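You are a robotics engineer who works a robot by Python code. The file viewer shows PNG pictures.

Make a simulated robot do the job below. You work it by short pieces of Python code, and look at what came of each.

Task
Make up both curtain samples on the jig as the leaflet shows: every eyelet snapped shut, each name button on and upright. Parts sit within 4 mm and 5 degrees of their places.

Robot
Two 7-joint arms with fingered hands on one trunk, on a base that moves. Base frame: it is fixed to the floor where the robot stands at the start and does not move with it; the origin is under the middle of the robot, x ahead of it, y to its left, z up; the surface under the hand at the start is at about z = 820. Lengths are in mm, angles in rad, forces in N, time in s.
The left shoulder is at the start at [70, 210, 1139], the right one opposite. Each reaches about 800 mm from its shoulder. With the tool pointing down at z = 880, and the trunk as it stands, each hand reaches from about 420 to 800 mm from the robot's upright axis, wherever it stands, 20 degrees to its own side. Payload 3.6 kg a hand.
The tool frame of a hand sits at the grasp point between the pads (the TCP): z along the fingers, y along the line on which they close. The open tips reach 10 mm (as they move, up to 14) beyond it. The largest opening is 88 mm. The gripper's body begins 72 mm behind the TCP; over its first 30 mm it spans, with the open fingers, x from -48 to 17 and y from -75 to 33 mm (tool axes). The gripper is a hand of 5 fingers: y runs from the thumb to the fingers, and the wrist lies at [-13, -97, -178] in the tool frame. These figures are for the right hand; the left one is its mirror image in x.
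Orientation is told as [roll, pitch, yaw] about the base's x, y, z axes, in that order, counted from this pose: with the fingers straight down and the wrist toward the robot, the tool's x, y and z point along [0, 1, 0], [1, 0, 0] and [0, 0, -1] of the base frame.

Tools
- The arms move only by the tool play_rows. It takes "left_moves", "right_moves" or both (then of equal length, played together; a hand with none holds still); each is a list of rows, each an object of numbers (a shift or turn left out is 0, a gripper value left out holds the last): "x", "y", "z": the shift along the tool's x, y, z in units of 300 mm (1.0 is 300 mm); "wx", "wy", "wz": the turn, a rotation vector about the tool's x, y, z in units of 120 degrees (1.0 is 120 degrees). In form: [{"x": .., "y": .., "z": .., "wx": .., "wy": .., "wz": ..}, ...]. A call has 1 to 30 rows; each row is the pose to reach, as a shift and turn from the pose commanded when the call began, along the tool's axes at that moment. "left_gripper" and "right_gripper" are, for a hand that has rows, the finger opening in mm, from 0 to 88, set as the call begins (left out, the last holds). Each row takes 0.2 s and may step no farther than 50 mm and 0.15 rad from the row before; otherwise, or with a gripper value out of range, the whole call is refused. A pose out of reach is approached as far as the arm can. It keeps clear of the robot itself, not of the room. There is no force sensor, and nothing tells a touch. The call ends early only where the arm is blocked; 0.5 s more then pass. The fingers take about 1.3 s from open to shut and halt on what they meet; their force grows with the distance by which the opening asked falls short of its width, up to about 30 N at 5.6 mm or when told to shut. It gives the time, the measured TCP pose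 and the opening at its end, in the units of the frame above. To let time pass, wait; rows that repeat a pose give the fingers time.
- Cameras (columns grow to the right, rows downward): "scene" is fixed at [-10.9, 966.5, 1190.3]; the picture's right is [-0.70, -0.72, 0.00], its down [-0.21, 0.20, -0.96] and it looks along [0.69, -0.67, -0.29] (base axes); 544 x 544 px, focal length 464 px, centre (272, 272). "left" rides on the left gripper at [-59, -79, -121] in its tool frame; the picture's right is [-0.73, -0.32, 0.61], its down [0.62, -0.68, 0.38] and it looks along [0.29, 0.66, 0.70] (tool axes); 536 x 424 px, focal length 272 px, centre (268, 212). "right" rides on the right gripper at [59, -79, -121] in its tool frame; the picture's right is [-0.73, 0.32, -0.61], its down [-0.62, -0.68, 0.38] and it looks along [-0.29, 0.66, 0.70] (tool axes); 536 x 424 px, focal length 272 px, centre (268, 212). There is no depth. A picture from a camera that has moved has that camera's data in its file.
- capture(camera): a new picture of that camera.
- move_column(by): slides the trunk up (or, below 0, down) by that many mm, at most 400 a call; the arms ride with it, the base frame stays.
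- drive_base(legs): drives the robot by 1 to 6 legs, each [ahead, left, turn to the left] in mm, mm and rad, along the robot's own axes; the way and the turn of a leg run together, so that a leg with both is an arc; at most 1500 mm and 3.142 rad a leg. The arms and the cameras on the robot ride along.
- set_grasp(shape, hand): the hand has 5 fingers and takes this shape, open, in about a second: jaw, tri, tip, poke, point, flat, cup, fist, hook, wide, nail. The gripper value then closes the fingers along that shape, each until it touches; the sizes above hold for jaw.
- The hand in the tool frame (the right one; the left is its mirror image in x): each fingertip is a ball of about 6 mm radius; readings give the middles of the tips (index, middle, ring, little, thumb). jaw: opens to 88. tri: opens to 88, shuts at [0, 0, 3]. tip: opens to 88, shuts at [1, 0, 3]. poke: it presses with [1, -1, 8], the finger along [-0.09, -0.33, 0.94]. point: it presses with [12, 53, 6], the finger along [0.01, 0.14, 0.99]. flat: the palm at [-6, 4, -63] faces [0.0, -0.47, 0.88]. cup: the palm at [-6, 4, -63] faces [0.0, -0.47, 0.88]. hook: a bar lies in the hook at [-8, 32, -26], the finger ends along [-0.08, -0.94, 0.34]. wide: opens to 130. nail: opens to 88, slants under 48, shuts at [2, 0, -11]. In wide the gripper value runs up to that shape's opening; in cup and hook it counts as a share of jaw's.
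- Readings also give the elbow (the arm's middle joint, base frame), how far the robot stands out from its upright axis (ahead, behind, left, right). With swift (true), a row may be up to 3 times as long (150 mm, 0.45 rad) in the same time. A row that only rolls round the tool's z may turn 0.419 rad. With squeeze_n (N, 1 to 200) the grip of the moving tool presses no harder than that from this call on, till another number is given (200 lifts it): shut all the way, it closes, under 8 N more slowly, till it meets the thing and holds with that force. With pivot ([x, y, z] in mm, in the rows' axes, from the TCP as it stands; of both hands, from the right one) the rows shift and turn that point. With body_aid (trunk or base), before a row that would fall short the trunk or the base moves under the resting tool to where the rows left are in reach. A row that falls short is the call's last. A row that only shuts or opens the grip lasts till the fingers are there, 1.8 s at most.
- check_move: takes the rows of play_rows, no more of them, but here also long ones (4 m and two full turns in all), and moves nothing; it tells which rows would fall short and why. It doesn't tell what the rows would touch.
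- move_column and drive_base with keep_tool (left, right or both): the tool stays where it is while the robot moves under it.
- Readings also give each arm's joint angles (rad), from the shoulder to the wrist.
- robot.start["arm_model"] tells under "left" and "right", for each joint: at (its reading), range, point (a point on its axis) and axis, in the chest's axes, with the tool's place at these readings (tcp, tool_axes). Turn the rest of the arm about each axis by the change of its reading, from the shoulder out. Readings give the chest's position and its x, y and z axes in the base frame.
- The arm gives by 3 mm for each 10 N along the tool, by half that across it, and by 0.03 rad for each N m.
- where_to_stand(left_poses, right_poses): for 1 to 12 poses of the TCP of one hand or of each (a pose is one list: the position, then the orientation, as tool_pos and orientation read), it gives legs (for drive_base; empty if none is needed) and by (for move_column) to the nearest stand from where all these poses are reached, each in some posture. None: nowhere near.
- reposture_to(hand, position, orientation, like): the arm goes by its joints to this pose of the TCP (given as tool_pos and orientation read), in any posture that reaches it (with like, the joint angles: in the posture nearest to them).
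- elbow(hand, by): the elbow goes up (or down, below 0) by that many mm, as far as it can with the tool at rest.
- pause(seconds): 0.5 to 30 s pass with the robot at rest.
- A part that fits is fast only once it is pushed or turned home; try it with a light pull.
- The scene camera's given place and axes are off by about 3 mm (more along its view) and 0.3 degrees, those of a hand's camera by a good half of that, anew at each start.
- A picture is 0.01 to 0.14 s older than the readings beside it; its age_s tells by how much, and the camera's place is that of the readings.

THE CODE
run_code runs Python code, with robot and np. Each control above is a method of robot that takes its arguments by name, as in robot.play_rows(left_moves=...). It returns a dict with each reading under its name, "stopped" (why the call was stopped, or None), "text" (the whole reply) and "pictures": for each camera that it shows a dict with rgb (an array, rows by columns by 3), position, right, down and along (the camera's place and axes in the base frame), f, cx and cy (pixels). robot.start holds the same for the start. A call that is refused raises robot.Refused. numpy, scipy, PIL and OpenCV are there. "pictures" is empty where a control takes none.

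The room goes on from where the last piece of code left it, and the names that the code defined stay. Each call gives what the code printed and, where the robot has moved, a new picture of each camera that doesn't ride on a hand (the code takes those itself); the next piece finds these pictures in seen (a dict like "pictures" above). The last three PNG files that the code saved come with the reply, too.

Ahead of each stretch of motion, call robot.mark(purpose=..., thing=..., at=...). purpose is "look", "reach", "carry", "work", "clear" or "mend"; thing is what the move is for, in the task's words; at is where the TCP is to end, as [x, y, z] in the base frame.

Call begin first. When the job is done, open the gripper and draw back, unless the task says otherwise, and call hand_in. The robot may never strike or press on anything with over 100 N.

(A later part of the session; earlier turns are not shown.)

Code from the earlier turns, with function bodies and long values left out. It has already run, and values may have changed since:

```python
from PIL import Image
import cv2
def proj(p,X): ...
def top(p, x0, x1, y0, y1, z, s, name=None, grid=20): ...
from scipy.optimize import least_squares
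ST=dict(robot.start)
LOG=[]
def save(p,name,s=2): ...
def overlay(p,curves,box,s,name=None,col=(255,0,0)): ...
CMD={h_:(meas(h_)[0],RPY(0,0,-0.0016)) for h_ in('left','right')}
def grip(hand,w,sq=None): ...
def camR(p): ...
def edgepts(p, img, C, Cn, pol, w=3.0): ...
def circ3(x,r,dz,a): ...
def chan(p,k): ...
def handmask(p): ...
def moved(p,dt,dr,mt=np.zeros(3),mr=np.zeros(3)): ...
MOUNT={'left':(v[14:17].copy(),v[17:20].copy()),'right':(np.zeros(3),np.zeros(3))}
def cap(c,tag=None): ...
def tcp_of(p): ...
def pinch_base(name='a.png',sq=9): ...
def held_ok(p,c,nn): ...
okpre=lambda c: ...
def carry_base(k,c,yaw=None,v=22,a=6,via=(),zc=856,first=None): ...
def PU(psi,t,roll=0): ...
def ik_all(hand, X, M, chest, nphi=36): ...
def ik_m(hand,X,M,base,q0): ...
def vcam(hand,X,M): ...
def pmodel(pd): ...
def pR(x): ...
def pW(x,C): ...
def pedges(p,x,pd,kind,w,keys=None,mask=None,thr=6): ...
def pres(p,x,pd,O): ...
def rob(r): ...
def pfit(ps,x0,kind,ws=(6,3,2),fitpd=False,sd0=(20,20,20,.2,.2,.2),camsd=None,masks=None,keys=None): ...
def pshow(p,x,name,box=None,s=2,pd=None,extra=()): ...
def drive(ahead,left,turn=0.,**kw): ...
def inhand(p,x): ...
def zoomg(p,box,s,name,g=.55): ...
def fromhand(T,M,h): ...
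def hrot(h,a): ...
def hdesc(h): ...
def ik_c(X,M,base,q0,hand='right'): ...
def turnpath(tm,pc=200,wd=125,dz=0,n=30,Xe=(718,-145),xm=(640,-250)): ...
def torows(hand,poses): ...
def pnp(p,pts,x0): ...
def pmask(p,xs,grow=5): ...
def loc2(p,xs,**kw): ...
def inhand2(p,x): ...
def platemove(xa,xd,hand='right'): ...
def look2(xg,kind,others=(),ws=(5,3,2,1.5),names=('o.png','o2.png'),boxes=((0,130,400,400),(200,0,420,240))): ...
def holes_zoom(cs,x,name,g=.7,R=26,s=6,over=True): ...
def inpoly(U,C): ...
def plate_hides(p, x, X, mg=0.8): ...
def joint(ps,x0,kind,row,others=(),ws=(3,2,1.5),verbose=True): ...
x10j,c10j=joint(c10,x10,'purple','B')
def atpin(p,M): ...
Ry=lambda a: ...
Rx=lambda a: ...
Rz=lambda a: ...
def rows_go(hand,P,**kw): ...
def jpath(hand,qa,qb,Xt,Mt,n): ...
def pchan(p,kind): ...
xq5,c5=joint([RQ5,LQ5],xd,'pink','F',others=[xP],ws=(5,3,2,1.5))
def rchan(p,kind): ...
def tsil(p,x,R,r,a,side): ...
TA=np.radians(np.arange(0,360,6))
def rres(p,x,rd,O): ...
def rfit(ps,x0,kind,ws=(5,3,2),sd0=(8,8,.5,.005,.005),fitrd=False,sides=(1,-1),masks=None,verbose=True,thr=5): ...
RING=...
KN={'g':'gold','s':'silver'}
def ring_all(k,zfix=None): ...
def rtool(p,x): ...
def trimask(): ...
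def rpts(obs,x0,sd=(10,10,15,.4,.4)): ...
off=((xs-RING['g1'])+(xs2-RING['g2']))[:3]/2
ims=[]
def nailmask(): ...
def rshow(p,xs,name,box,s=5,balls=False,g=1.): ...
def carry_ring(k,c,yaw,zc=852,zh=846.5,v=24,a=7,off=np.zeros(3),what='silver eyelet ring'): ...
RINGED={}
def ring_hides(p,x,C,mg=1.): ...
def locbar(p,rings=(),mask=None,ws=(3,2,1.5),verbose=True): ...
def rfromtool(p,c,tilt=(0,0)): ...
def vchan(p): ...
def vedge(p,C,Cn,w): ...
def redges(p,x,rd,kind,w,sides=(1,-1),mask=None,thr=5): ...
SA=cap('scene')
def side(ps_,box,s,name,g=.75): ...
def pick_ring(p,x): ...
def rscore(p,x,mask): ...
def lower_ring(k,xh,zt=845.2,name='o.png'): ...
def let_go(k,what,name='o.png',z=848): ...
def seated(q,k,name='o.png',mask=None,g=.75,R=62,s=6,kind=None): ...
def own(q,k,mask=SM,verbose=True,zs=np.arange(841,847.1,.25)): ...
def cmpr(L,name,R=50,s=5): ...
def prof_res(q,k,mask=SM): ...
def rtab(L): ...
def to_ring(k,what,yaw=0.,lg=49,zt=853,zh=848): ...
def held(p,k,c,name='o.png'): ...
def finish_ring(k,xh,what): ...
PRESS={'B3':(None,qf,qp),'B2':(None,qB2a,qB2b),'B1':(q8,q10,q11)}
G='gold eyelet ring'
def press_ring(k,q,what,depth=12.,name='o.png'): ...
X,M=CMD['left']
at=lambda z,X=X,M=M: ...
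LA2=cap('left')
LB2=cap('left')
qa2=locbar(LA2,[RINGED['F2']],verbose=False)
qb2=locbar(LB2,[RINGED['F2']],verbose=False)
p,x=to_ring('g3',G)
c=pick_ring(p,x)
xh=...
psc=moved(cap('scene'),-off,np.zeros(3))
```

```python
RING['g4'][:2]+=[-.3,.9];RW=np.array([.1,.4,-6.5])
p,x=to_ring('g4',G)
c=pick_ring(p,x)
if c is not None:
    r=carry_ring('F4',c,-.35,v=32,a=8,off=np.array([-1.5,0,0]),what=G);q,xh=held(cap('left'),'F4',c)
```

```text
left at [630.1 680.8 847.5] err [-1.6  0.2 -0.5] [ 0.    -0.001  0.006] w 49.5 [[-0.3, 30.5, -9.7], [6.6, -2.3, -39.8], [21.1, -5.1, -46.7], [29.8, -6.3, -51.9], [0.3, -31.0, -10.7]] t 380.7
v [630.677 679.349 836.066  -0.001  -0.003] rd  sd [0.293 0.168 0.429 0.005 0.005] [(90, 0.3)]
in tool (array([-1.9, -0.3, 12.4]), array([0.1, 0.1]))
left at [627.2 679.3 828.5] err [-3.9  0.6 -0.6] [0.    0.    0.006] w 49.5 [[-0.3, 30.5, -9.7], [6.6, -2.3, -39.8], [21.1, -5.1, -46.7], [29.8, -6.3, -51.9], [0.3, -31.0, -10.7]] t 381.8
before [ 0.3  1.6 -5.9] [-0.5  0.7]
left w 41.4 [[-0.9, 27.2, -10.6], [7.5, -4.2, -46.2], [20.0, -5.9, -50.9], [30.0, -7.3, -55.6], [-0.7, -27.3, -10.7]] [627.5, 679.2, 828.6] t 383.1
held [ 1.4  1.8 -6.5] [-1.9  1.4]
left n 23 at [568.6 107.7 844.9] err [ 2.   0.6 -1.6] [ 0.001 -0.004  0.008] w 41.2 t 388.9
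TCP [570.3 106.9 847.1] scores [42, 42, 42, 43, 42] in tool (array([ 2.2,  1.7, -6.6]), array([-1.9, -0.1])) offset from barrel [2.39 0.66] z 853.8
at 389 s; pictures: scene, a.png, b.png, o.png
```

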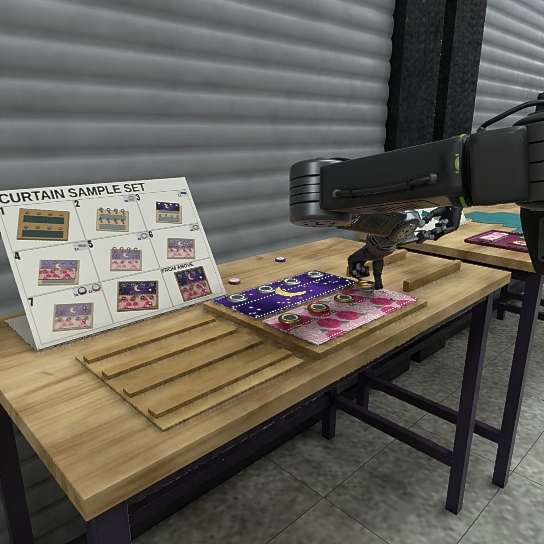

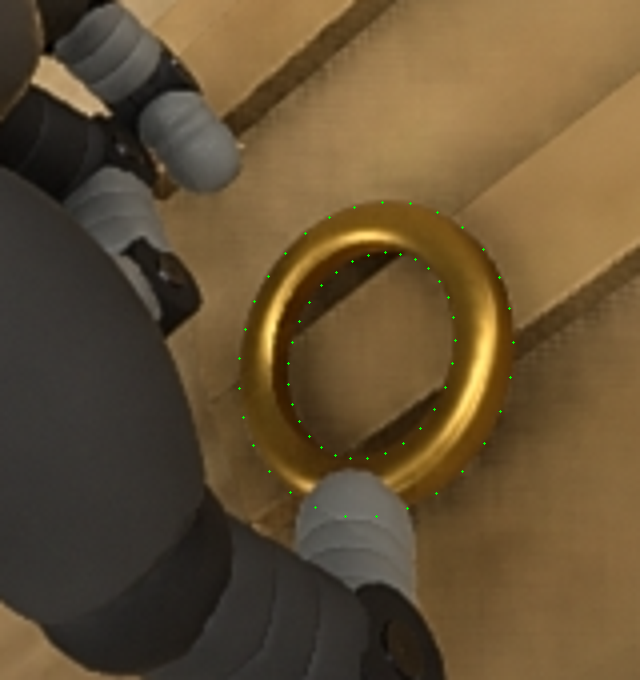

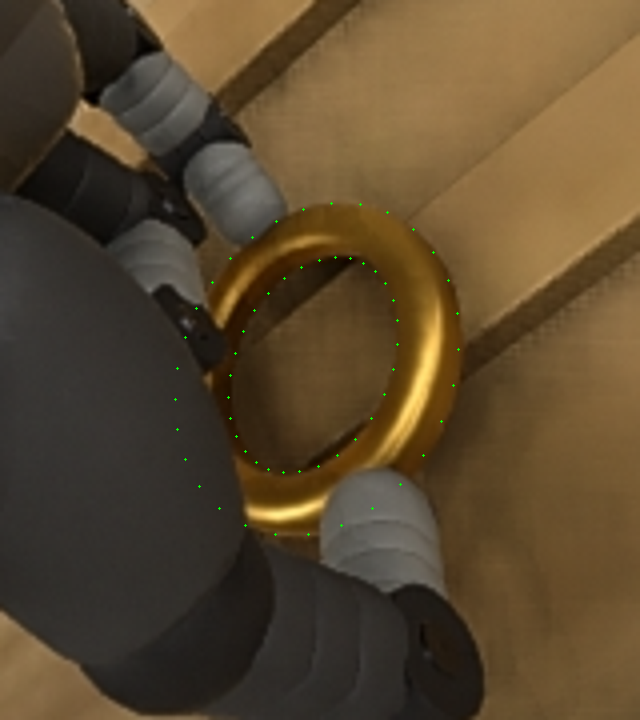

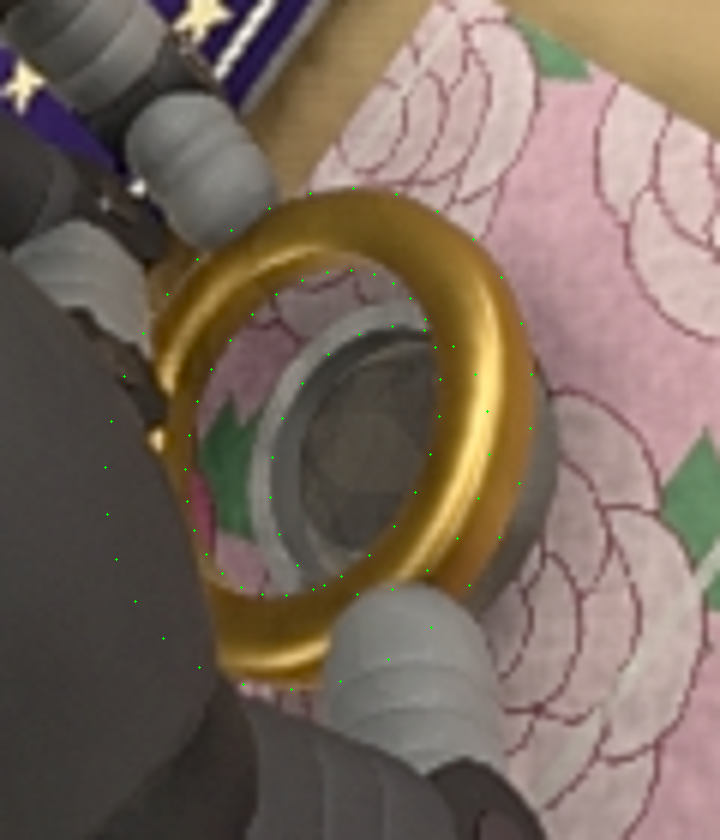

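```python
print(finish_ring('F4',xh,G));save(PRESS['F4'][1],'l.png')
```

```text
left at [566.9 107.5 838.1] err [2.7 1.1 0.2] [-0.    -0.006  0.008] w 41.2 [[-1.2, 27.1, -10.3], [7.7, -1.8, -49.0], [21.3, -3.7, -55.0], [31.6, -4.3, -59.5], [0.5, -26.3, -10.4]] t 390.3
TCP [567.7 106.9 838.7]
F4 level scan z 844.75 (51) | fit off [0.  0.4] z 844.92 tilt deg [ 0.5 -0.1]
left at [566.1 106.1 848.4] err [ 1.9 -0.3  0.4] [ 0.001 -0.004  0.008] w 47.3 [[-1.0, 28.6, -10.8], [6.7, -3.2, -40.5], [21.7, -5.7, -48.8], [30.4, -7.3, -52.5], [0.3, -31.2, -11.4]] t 392.4
TCP [567.7 106.6 848.9]
F4 level scan z 841.50 (53) | fit off [0.1 0.4] z 841.44 tilt deg [-0.2  0.3]
left at [568.  108.7 839.8] err [1.2 0.8 9.2] [-0.003 -0.011  0.01 ] w 36.0 [[-1.0, 21.8, -11.8], [6.7, -2.9, -44.3], [21.3, -5.0, -50.0], [30.0, -7.4, -54.6], [0.1, -24.5, -13.3]] t 394.0
TCP [569.3 108.3 840.8]
F4 level scan z 842.25 (54) | fit off [-0.1  0.4] z 842.55 tilt deg [0.7 0.5]
F4 rim off [-0.03  0.07] r 12.78 n 77 | ring below rim 3.95 | free: 4.21 [0.06 0.49] [0.  0.2]
F4 rim off [0.03 0.13] r 12.79 n 87 | ring below rim 3.22 | free: 3.08 [-0.09  0.33] [0.9 0.1]
True
at 394 s; pictures: scene, o.png, l.png
```

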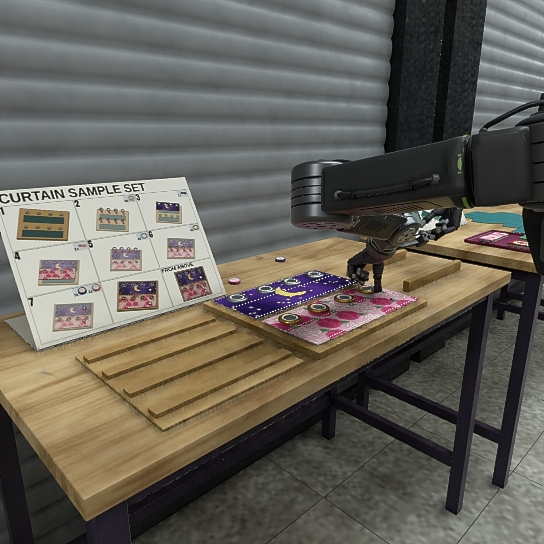

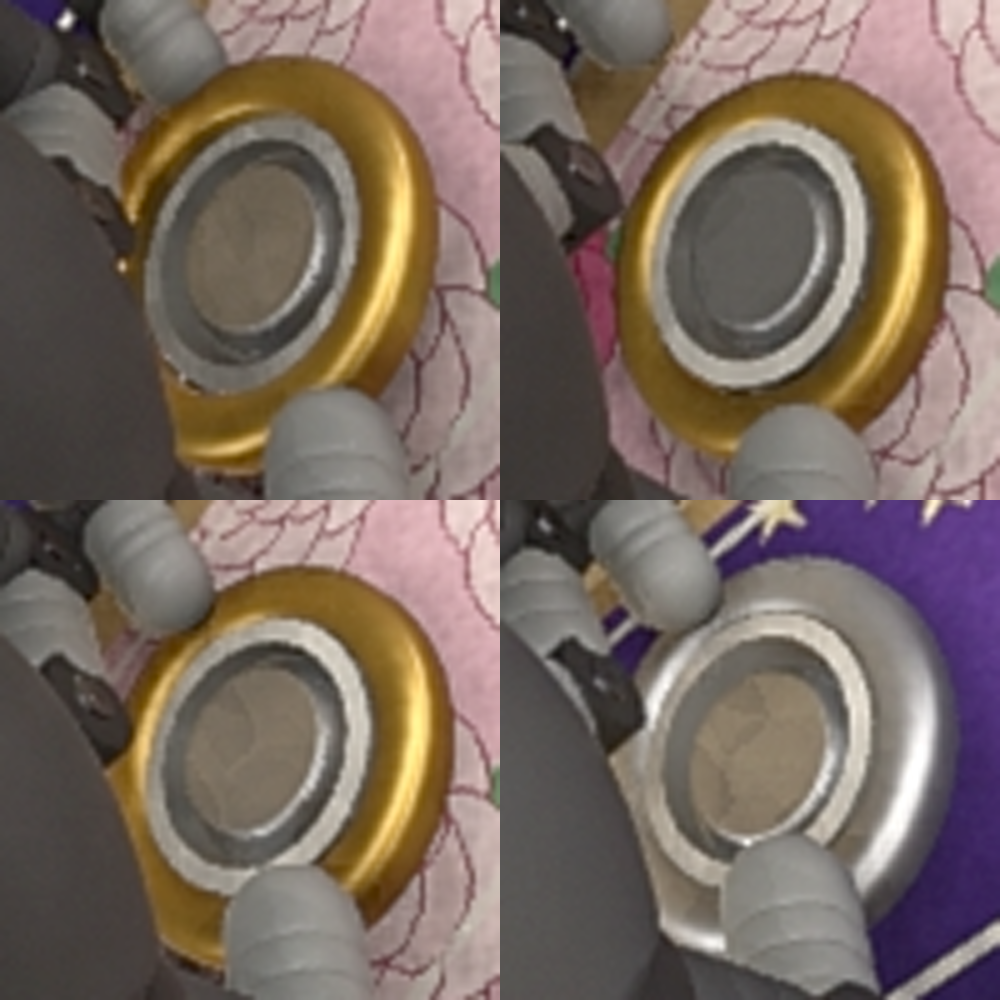

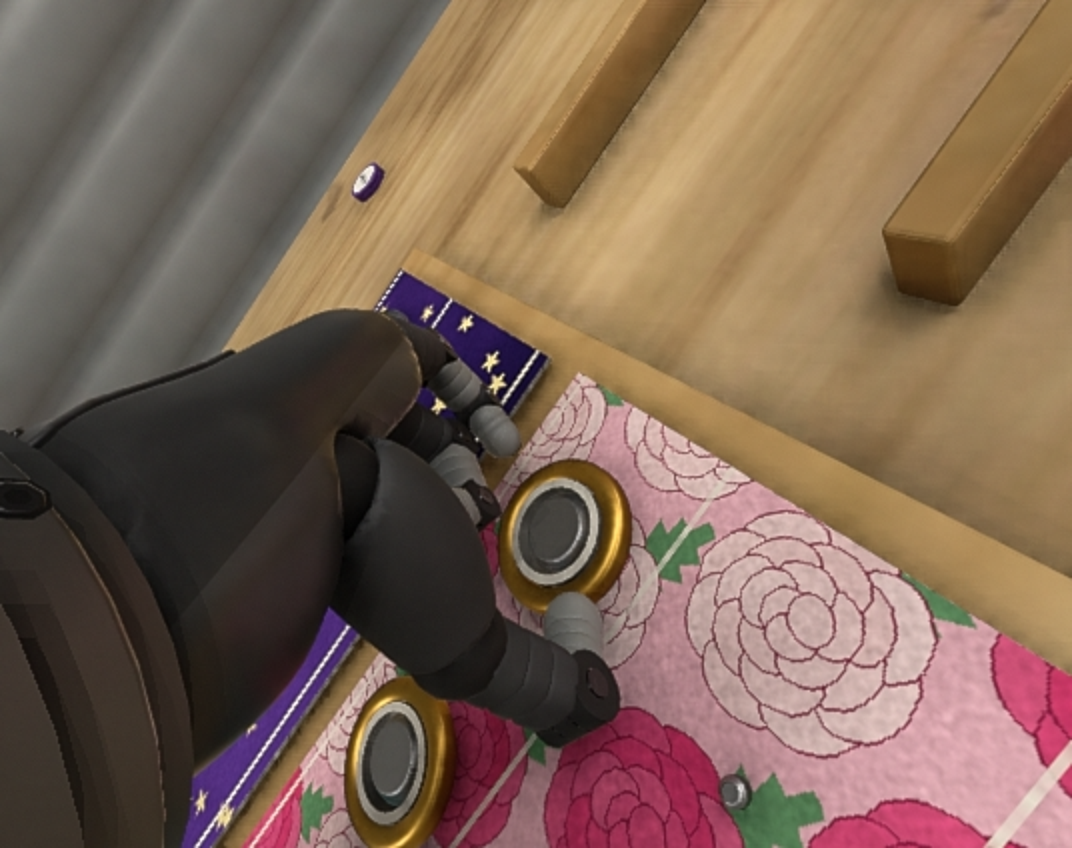

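```python
ALL=[moved(q,np.zeros(3),np.zeros(3),*MOUNT[q['cam']]) for q in LOG]
for q,o in zip(ALL,LOG):q['TM']=tcp_of(o)
def seers(X,R=16,n=8,cam=None,since=0):
    out=[]
    for i,p in enumerate(ALL):
        if i<since or (cam and p['cam']!=cam):continue
        C=circ3(np.r_[X,0,0],R,0,TA[::6])
        if ((C-p['position'])@p['along']).min()<40:continue
        u=proj(p,C)
        if u.min()<4 or u[:,0].max()>531 or u[:,1].max()>419 or handmask(p)[u[:,1].astype(int),u[:,0].astype(int)].any():continue
        out.append((-abs(cv2.contourArea(u.astype(np.float32))),i))
    return [i for a,i in sorted(out)[:n]]
BT={'pink':np.array([864,255,828.]),'purple':np.array([929,25,828.])}
ims=[]
for k,X in BT.items():
    S=seers(X,n=5);print(k,[(i,ALL[i]['cam'],np.round(ALL[i]['position'])) for i in S])
    ims.append(np.hstack([top(ALL[i],X[0]-25,X[0]+25,X[1]-25,X[1]+25,828,6,None,0) for i in S]))
Image.fromarray(np.vstack(ims)).save('o.png')
```

```text
Traceback (most recent call last):
  File "code171", line 1, in <module>
    ALL=[moved(q,np.zeros(3),np.zeros(3),*MOUNT[q['cam']]) for q in LOG]
                                          ~~~~~^^^^^^^^^^
KeyError: 'scene'
at 394 s; pictures: none, as the robot has not moved
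```

```python
HL=[q for q in LOG if q['cam']!='scene']
ALL=[moved(q,np.zeros(3),np.zeros(3),*MOUNT[q['cam']]) for q in HL]
for q,o in zip(ALL,HL):q['TM']=tcp_of(o)
def seers(X,R=16,n=8,cam=None,since=0):
    out=[]
    for i,p in enumerate(ALL):
        if i<since or (cam and p['cam']!=cam):continue
        C=circ3(np.r_[X,0,0],R,0,TA[::6])
        if ((C-p['position'])@p['along']).min()<40:continue
        u=proj(p,C)
        if u.min()<4 or u[:,0].max()>531 or u[:,1].max()>419 or handmask(p)[u[:,1].astype(int),u[:,0].astype(int)].any():continue
        out.append((-abs(cv2.contourArea(u.astype(np.float32))),i))
    return [i for a,i in sorted(out)[:n]]
BT={'pink':np.array([864,255,828.]),'purple':np.array([929,25,828.])}
ims=[]
for k,X in BT.items():
    S=seers(X,n=4);print(k,[(i,ALL[i]['cam'],np.round(ALL[i]['position'])) for i in S])
    ims.append(np.hstack([top(ALL[i],X[0]-25,X[0]+25,X[1]-25,X[1]+25,828,6,None,0) for i in S]))
Image.fromarray(np.vstack(ims)).save('o.png')
```

```text
pink [(52, 'left', array([651., 308., 953.])), (154, 'left', array([650., 305., 958.])), (147, 'left', array([651., 305., 962.])), (148, 'left', array([649., 305., 960.]))]
purple [(138, 'right', array([ 518.,    0., 1047.])), (25, 'left', array([642.,  72., 996.])), (177, 'left', array([639.,  77., 968.])), (72, 'left', array([638.,  74., 970.]))]
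at 394 s; pictures: o.png
```

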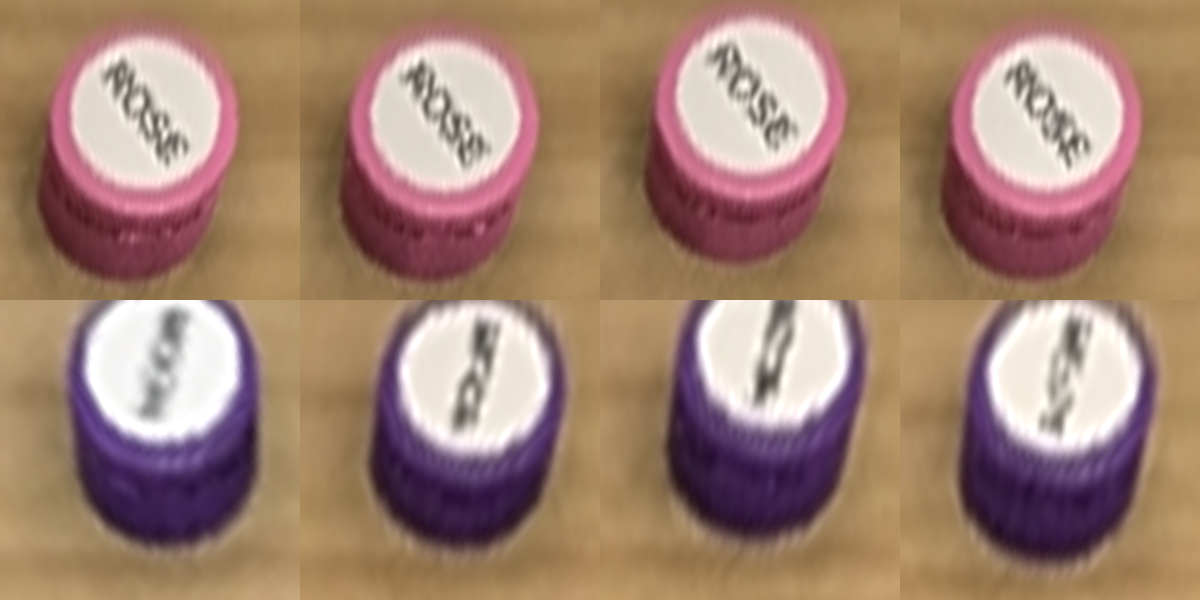

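```python
def lab_obs(p,x,r,w):
    C=circ3(x,r,0,TA);e,nn,st=edgepts(p,chan(p,'white'),C,circ3(x,r+.5,0,TA),-1,w);ok=st>8;return TA[ok],e[ok],nn[ok]
def fit_label(ps,X0,r0=12.5,ws=(6,4,2,1.5),sz=5,sr=2,verbose=True,camsd=.7):
    n=len(ps);z0=np.r_[X0,r0,np.zeros(3*n)];z=z0.copy();cam=lambda z,i:moved(ps[i],z[4+3*i:7+3*i],np.zeros(3))
    for p in ps:chan(p,'white')
    for w in ws:
        O=[lab_obs(cam(z,i),np.r_[z[:3],0,0],z[3],w) for i in range(n)]
        s=least_squares(lambda z:np.concatenate([rob(((proj(cam(z,i),circ3(np.r_[z[:3],0,0],z[3],0,a))-e)*nn).sum(1)/(.6 if w<3 else 1.5)) for i,(a,e,nn) in enumerate(O)]+[(z[:4]-z0[:4])/[15,15,sz,sr],z[4:]/camsd]),z,x_scale='jac');z=s.x
    sd=np.sqrt(np.diag(np.linalg.inv(s.jac.T@s.jac)))
    if verbose:print('label',z[:4],'sd',sd[:4],[len(o[0]) for o in O])
    return z[:3],z[3]
def uniqv(S):
    o=[]
    for i in S:
        if all(np.linalg.norm(ALL[i]['position']-ALL[j]['position'])>25 for j in o):o.append(i)
    return o
for k,X in (('pink',[869,255.5,828.5]),('purple',[942,22,828.5])):
    S=uniqv(seers(X,n=70))[:9];print([(ALL[i]['cam'][0],np.round(ALL[i]['position']).astype(int).tolist()) for i in S])
    BT[k],rl=fit_label([ALL[i] for i in S],np.array(X,float))
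    p=ALL[S[0]];u=proj(p,BT[k]).astype(int)
    overlay(p,[circ3(np.r_[BT[k],0,0],rl,0,TA[::3]),circ3(np.r_[BT[k][:2],820,0,0],15,0,TA[::2]),circ3(np.r_[BT[k],0,0],15,0,TA[::2])],(u[0]-28,u[1]-28,u[0]+28,u[1]+28),12,k+'.png',(0,255,0))
ims=[]
for X in ([657,120,842.],[497,119,842.]):
    S=uniqv(seers(X,R=8,n=60,since=140))[:4];print([(ALL[i]['cam'][0],np.round(ALL[i]['position']).astype(int).tolist()) for i in S])
    ims.append(np.hstack([cv2.resize(ALL[i]['rgb'][int(u[1])-15:int(u[1])+15,int(u[0])-15:int(u[0])+15],None,fx=10,fy=10,interpolation=cv2.INTER_CUBIC) for i in S for u in [np.clip(proj(ALL[i],X),15,[520,408])]]+[np.zeros((300,300,3),np.uint8)]*(4-len(S))))
Image.fromarray(np.vstack(ims)).save('o.png')
```

```text
[('l', [651, 308, 953]), ('l', [650, 305, 983]), ('l', [651, 220, 952]), ('l', [652, 219, 984]), ('r', [531, 169, 1041]), ('r', [536, 167, 970]), ('r', [532, 174, 1011]), ('l', [494, 303, 994]), ('l', [490, 304, 1034])]
label [868.371 255.866 829.803  12.516] sd [1.119 0.257 0.662 0.067] [60, 60, 60, 60, 60, 60, 3, 60, 60]
[('r', [518, 0, 1047]), ('l', [642, 72, 996]), ('l', [639, 77, 968]), ('r', [533, -59, 1020]), ('r', [462, -163, 1182]), ('l', [575, 252, 994]), ('l', [636, 328, 1056]), ('l', [622, 384, 1056]), ('l', [475, 81, 970])]
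label [940.76   21.429 828.283  12.747] sd [0.619 0.288 0.381 0.06 ] [60, 60, 60, 60, 60, 60, 60, 60, 60]
[('l', [635, 78, 968]), ('l', [482, 149, 959]), ('r', [589, -237, 1065])]
[('l', [471, 77, 969])]
at 394 s; pictures: pink.png, purple.png, o.png
```

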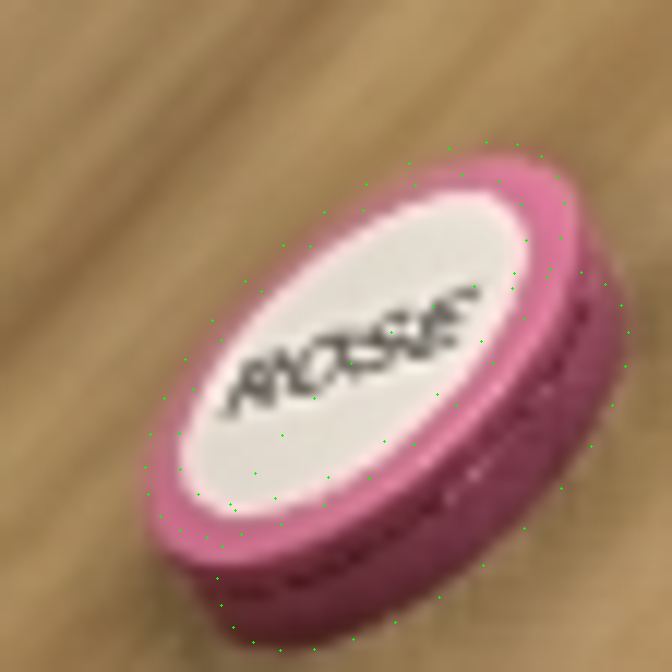

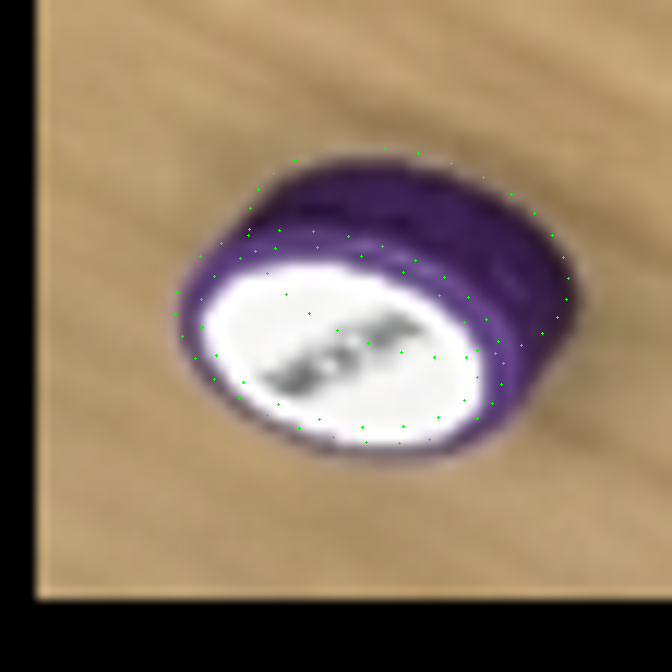

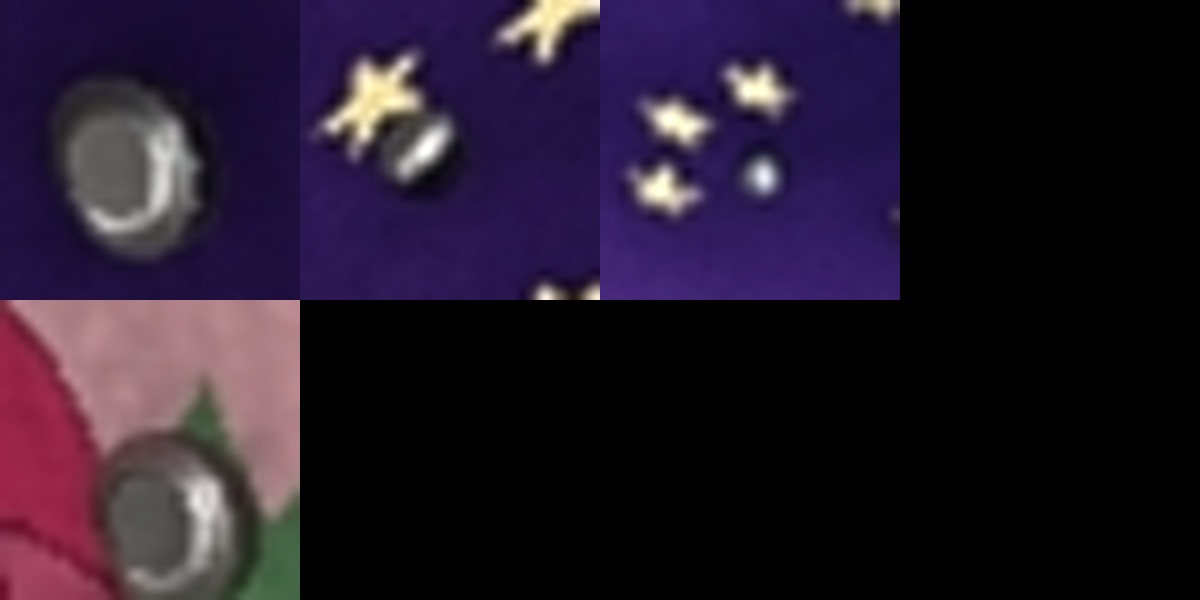

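```python
def stud_pts(c,h,r=3.9,ch=1.2):
    a=TA[::2];return np.r_[circ3(np.r_[c,0,0],r,0,a),circ3(np.r_[c,0,0],r,h-ch,a),circ3(np.r_[c,0,0],r-ch,h,a)]
def sview(p,X,R=14,s=14,curves=()):
    u=proj(p,X).astype(int);q=dict(p);q['rgb']=(255*(p['rgb']/255.)**.6).astype(np.uint8);return overlay(q,curves,(u[0]-R,u[1]-R,u[0]+R,u[1]+R),s,None,(0,255,0)),u-R
V=[(PRESS['B4'][1],[657,120,841.]),(PRESS['B3'][1],[657,120,841.]),(c10j[0],pW(x10j,np.array([-73,-115.7,2.]))),(PRESS['F4'][1],[497,119,841.]),(PRESS['F3'][1],[497,119,841.]),(c5[0],pW(xq5,np.array([-73,-115.7,2.])))]
ims=[]
for p,X in V:
    im,o=sview(p,np.array(X));ims.append(im);print(np.round(p['position']),o)
Image.fromarray(np.vstack([np.hstack(ims[:3]),np.hstack(ims[3:])])).save('o.png')
```

```text
[636.  78. 968.] [359 384]
[643. 147. 969.] [518 261]
[538. 166. 969.] [ 16 155]
[473.  77. 969.] [357 381]
[482. 148. 969.] [518 253]
[386. 183. 987.] [ 47 138]
at 394 s; pictures: o.png
```

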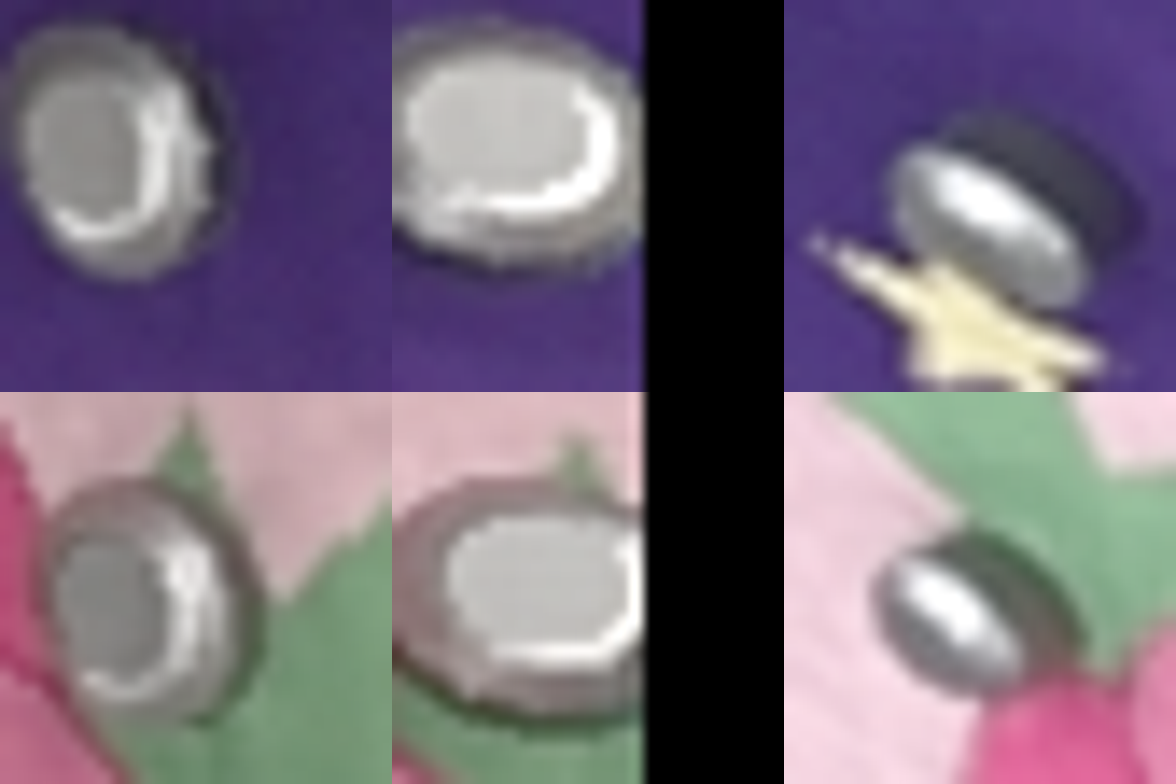

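```python
import inspect
print(ST['text'])
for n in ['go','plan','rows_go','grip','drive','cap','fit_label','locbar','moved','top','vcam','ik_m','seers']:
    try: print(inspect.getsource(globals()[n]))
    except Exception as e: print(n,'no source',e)
ps=cap('scene'); save(ps,'scene_now.png',2)
pl=cap('left'); save(pl,'left_now.png',2)
import os,glob
print(os.getcwd()); print(sorted(glob.glob('*leaf*')))
```

```text
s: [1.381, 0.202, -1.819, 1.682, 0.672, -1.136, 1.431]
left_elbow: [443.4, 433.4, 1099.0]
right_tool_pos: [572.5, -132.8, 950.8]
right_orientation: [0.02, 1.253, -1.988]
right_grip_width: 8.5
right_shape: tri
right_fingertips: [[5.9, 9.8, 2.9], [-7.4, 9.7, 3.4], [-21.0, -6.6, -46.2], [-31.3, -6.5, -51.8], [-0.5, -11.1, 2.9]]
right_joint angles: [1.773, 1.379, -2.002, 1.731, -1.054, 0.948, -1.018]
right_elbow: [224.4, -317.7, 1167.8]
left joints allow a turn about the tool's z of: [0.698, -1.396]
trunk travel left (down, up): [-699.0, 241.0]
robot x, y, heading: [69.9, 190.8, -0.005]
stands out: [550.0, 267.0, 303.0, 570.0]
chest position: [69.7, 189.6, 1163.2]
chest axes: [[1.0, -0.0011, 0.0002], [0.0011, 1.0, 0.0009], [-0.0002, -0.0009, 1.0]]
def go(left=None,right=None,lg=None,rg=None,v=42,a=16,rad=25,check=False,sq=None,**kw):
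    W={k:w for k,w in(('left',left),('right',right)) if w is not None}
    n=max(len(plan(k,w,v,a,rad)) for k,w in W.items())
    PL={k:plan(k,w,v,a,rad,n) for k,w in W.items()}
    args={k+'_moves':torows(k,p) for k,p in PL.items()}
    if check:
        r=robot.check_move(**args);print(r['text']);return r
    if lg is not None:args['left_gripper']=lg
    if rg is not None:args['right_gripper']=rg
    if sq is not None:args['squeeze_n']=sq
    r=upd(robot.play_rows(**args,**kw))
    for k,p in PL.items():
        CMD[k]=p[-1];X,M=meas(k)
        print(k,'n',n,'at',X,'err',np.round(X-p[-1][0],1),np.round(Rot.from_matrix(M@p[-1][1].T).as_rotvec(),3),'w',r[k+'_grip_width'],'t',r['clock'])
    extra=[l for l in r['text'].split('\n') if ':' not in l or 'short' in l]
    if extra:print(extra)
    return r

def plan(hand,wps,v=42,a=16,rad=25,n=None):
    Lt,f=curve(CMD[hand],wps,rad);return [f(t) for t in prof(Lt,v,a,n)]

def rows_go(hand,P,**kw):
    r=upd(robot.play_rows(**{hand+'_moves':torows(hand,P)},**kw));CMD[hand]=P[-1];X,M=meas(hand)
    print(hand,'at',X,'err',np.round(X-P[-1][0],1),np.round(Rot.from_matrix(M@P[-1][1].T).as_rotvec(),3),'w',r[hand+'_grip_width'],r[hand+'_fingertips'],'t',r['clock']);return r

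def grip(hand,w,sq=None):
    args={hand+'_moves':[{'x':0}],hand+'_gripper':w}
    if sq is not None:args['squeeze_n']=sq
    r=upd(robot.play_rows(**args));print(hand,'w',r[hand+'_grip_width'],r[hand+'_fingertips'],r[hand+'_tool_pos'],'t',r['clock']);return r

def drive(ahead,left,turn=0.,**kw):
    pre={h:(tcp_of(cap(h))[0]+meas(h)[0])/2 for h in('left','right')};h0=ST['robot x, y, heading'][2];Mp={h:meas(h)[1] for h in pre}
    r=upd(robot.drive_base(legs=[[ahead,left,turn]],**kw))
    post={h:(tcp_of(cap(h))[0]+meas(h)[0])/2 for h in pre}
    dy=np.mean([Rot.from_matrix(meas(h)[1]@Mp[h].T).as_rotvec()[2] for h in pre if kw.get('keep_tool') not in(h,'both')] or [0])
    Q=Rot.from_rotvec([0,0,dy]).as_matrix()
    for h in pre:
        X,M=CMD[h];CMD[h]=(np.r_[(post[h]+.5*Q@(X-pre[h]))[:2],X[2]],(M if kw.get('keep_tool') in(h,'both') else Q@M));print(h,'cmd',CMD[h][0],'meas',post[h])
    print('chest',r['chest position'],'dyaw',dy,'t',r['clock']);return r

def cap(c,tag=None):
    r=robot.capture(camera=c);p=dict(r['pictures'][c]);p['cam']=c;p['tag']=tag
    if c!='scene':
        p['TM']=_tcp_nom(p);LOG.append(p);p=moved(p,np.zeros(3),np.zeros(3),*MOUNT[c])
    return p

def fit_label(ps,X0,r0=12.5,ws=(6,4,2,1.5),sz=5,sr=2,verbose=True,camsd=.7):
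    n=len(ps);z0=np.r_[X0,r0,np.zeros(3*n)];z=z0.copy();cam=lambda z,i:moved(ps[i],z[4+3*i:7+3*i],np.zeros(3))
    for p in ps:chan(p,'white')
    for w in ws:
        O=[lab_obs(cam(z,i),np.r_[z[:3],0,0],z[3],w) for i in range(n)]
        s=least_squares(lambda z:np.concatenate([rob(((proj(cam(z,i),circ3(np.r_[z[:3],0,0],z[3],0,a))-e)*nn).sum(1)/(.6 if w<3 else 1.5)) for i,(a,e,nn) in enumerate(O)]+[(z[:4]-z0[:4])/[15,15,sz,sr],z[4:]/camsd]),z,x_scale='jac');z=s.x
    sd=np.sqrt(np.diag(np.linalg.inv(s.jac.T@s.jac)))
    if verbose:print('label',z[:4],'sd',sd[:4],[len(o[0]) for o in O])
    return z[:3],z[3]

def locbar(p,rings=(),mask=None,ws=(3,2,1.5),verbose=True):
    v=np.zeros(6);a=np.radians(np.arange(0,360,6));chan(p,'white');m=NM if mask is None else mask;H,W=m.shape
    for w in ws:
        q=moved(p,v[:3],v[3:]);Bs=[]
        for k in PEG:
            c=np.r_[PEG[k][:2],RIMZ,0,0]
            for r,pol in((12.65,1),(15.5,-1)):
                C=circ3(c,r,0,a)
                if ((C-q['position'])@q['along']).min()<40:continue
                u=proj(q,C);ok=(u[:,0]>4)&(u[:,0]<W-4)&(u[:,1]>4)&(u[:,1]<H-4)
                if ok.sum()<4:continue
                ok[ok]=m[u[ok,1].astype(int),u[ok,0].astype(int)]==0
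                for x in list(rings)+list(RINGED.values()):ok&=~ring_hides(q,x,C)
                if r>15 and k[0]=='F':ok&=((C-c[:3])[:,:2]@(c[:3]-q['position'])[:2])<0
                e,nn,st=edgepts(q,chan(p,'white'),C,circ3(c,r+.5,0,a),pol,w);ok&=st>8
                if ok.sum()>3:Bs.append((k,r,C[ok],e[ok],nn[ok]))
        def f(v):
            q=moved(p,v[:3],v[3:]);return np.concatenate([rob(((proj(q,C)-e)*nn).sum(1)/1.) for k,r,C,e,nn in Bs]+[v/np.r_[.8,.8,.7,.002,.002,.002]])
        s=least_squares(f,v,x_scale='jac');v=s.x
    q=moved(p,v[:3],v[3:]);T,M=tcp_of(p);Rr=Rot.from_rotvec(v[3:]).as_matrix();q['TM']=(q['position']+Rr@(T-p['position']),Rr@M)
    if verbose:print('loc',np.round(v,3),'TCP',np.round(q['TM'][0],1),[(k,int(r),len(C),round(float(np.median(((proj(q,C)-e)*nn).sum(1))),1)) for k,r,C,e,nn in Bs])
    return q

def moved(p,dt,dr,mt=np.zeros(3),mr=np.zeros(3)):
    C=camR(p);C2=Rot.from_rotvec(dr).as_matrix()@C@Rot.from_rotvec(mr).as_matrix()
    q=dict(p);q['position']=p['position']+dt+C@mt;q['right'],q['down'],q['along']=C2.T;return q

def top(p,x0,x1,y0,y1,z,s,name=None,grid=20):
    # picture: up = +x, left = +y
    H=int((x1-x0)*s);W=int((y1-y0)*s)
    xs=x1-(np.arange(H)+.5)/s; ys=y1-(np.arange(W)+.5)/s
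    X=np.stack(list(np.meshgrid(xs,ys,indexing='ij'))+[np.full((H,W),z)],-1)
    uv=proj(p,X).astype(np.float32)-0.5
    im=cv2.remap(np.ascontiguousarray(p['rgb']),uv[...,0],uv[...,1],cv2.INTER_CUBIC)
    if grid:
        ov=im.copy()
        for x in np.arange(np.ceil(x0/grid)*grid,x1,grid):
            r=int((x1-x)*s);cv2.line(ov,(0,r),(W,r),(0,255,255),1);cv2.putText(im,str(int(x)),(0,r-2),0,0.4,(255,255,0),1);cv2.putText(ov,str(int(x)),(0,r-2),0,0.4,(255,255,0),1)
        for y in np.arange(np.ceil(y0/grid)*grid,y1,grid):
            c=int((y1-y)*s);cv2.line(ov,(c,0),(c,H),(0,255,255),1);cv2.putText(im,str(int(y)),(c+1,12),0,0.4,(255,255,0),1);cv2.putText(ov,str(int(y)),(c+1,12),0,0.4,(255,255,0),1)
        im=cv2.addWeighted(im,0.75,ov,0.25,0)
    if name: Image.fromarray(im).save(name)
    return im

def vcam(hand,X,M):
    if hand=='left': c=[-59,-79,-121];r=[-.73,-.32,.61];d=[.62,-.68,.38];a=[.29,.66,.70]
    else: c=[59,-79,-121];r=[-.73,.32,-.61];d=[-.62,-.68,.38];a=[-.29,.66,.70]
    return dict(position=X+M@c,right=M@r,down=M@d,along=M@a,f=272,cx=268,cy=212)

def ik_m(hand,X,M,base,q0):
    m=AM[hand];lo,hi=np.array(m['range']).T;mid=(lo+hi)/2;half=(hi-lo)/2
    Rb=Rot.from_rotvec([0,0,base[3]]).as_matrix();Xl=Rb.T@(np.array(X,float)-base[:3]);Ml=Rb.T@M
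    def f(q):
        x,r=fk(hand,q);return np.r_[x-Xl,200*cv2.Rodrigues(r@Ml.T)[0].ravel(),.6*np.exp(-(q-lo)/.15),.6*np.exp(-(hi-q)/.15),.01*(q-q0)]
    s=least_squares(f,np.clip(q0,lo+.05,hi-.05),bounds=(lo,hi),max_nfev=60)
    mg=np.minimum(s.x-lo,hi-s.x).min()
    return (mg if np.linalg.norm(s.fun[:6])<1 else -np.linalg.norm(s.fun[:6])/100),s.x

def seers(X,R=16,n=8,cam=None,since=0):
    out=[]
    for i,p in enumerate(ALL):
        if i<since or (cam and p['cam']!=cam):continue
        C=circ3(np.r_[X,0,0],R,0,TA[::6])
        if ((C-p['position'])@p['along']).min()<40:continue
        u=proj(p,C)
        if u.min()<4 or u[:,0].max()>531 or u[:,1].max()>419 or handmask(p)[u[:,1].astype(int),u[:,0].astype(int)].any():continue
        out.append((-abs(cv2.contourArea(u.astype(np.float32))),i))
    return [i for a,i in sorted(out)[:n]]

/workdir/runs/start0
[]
at 394 s; pictures: scene_now.png, left_now.png
```

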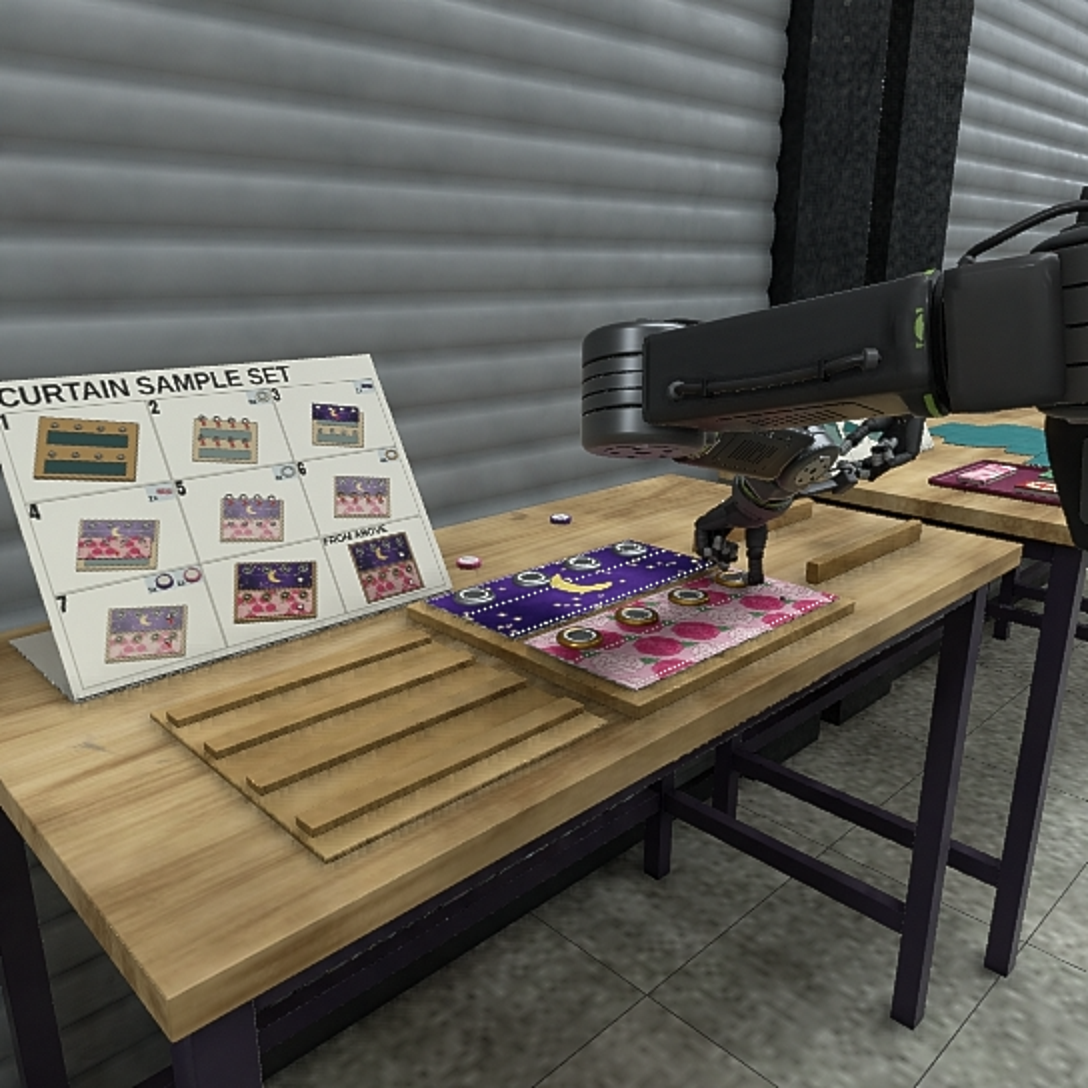

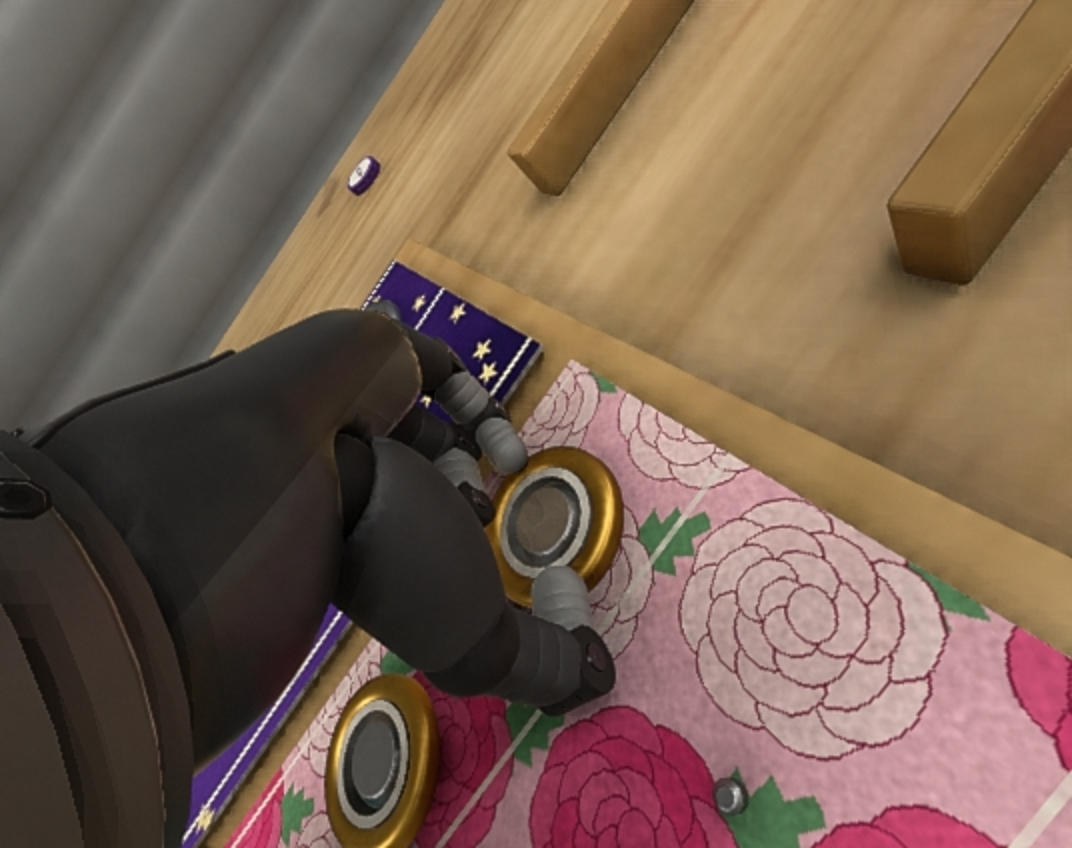

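```python
ALL=list(ALL)
print(len(ALL),len(LOG))
Bp=np.array([940,21.4,829.]);Bk=np.array([869.5,255.8,829.])
def tile(ims,name,cols=4):
    h=max(i.shape[0] for i in ims);w=max(i.shape[1] for i in ims)
    rows=(len(ims)+cols-1)//cols
    out=np.zeros((rows*h,cols*w,3),np.uint8)
    for k,i in enumerate(ims): out[(k//cols)*h:(k//cols)*h+i.shape[0],(k%cols)*w:(k%cols)*w+i.shape[1]]=i
    Image.fromarray(out).save(name)
ii=seers(Bp,16,12);print(ii,[ALL[i]['cam'] for i in ii],[np.round(ALL[i]['position']) for i in ii])
tile([top(ALL[i],Bp[0]-25,Bp[0]+25,Bp[1]-25,Bp[1]+25,829,6,grid=0) for i in ii],'bp.png')
ii=seers(Bk,16,12);print(ii,[ALL[i]['cam'] for i in ii],[np.round(ALL[i]['position']) for i in ii])
tile([top(ALL[i],Bk[0]-25,Bk[0]+25,Bk[1]-25,Bk[1]+25,829,6,grid=0) for i in ii],'bk.png')
```

```text
212 222
[138, 25, 177, 72, 74, 73, 180, 178, 179, 119, 122, 86] ['right', 'left', 'left', 'left', 'left', 'left', 'left', 'left', 'left', 'right', 'right', 'right'] [array([ 518.,    0., 1047.]), array([642.,  72., 996.]), array([639.,  77., 968.]), array([638.,  74., 970.]), array([638.,  73., 954.]), array([637.,  74., 955.]), array([636.,  75., 961.]), array([635.,  78., 959.]), array([635.,  78., 968.]), array([ 533.,  -59., 1020.]), array([ 533.,  -59., 1020.]), array([ 462., -163., 1182.])]
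[52, 154, 147, 148, 156, 152, 150, 146, 51, 59, 163, 57] ['left', 'left', 'left', 'left', 'left', 'left', 'left', 'left', 'left', 'left', 'left', 'left'] [array([651., 308., 953.]), array([650., 305., 958.]), array([651., 305., 962.]), array([649., 305., 960.]), array([650., 305., 960.]), array([651., 304., 961.]), array([650., 306., 972.]), array([651., 303., 969.]), array([650., 305., 983.]), array([651., 220., 952.]), array([652., 219., 962.]), array([651., 218., 957.])]
at 394 s; pictures: bp.png, bk.png
```

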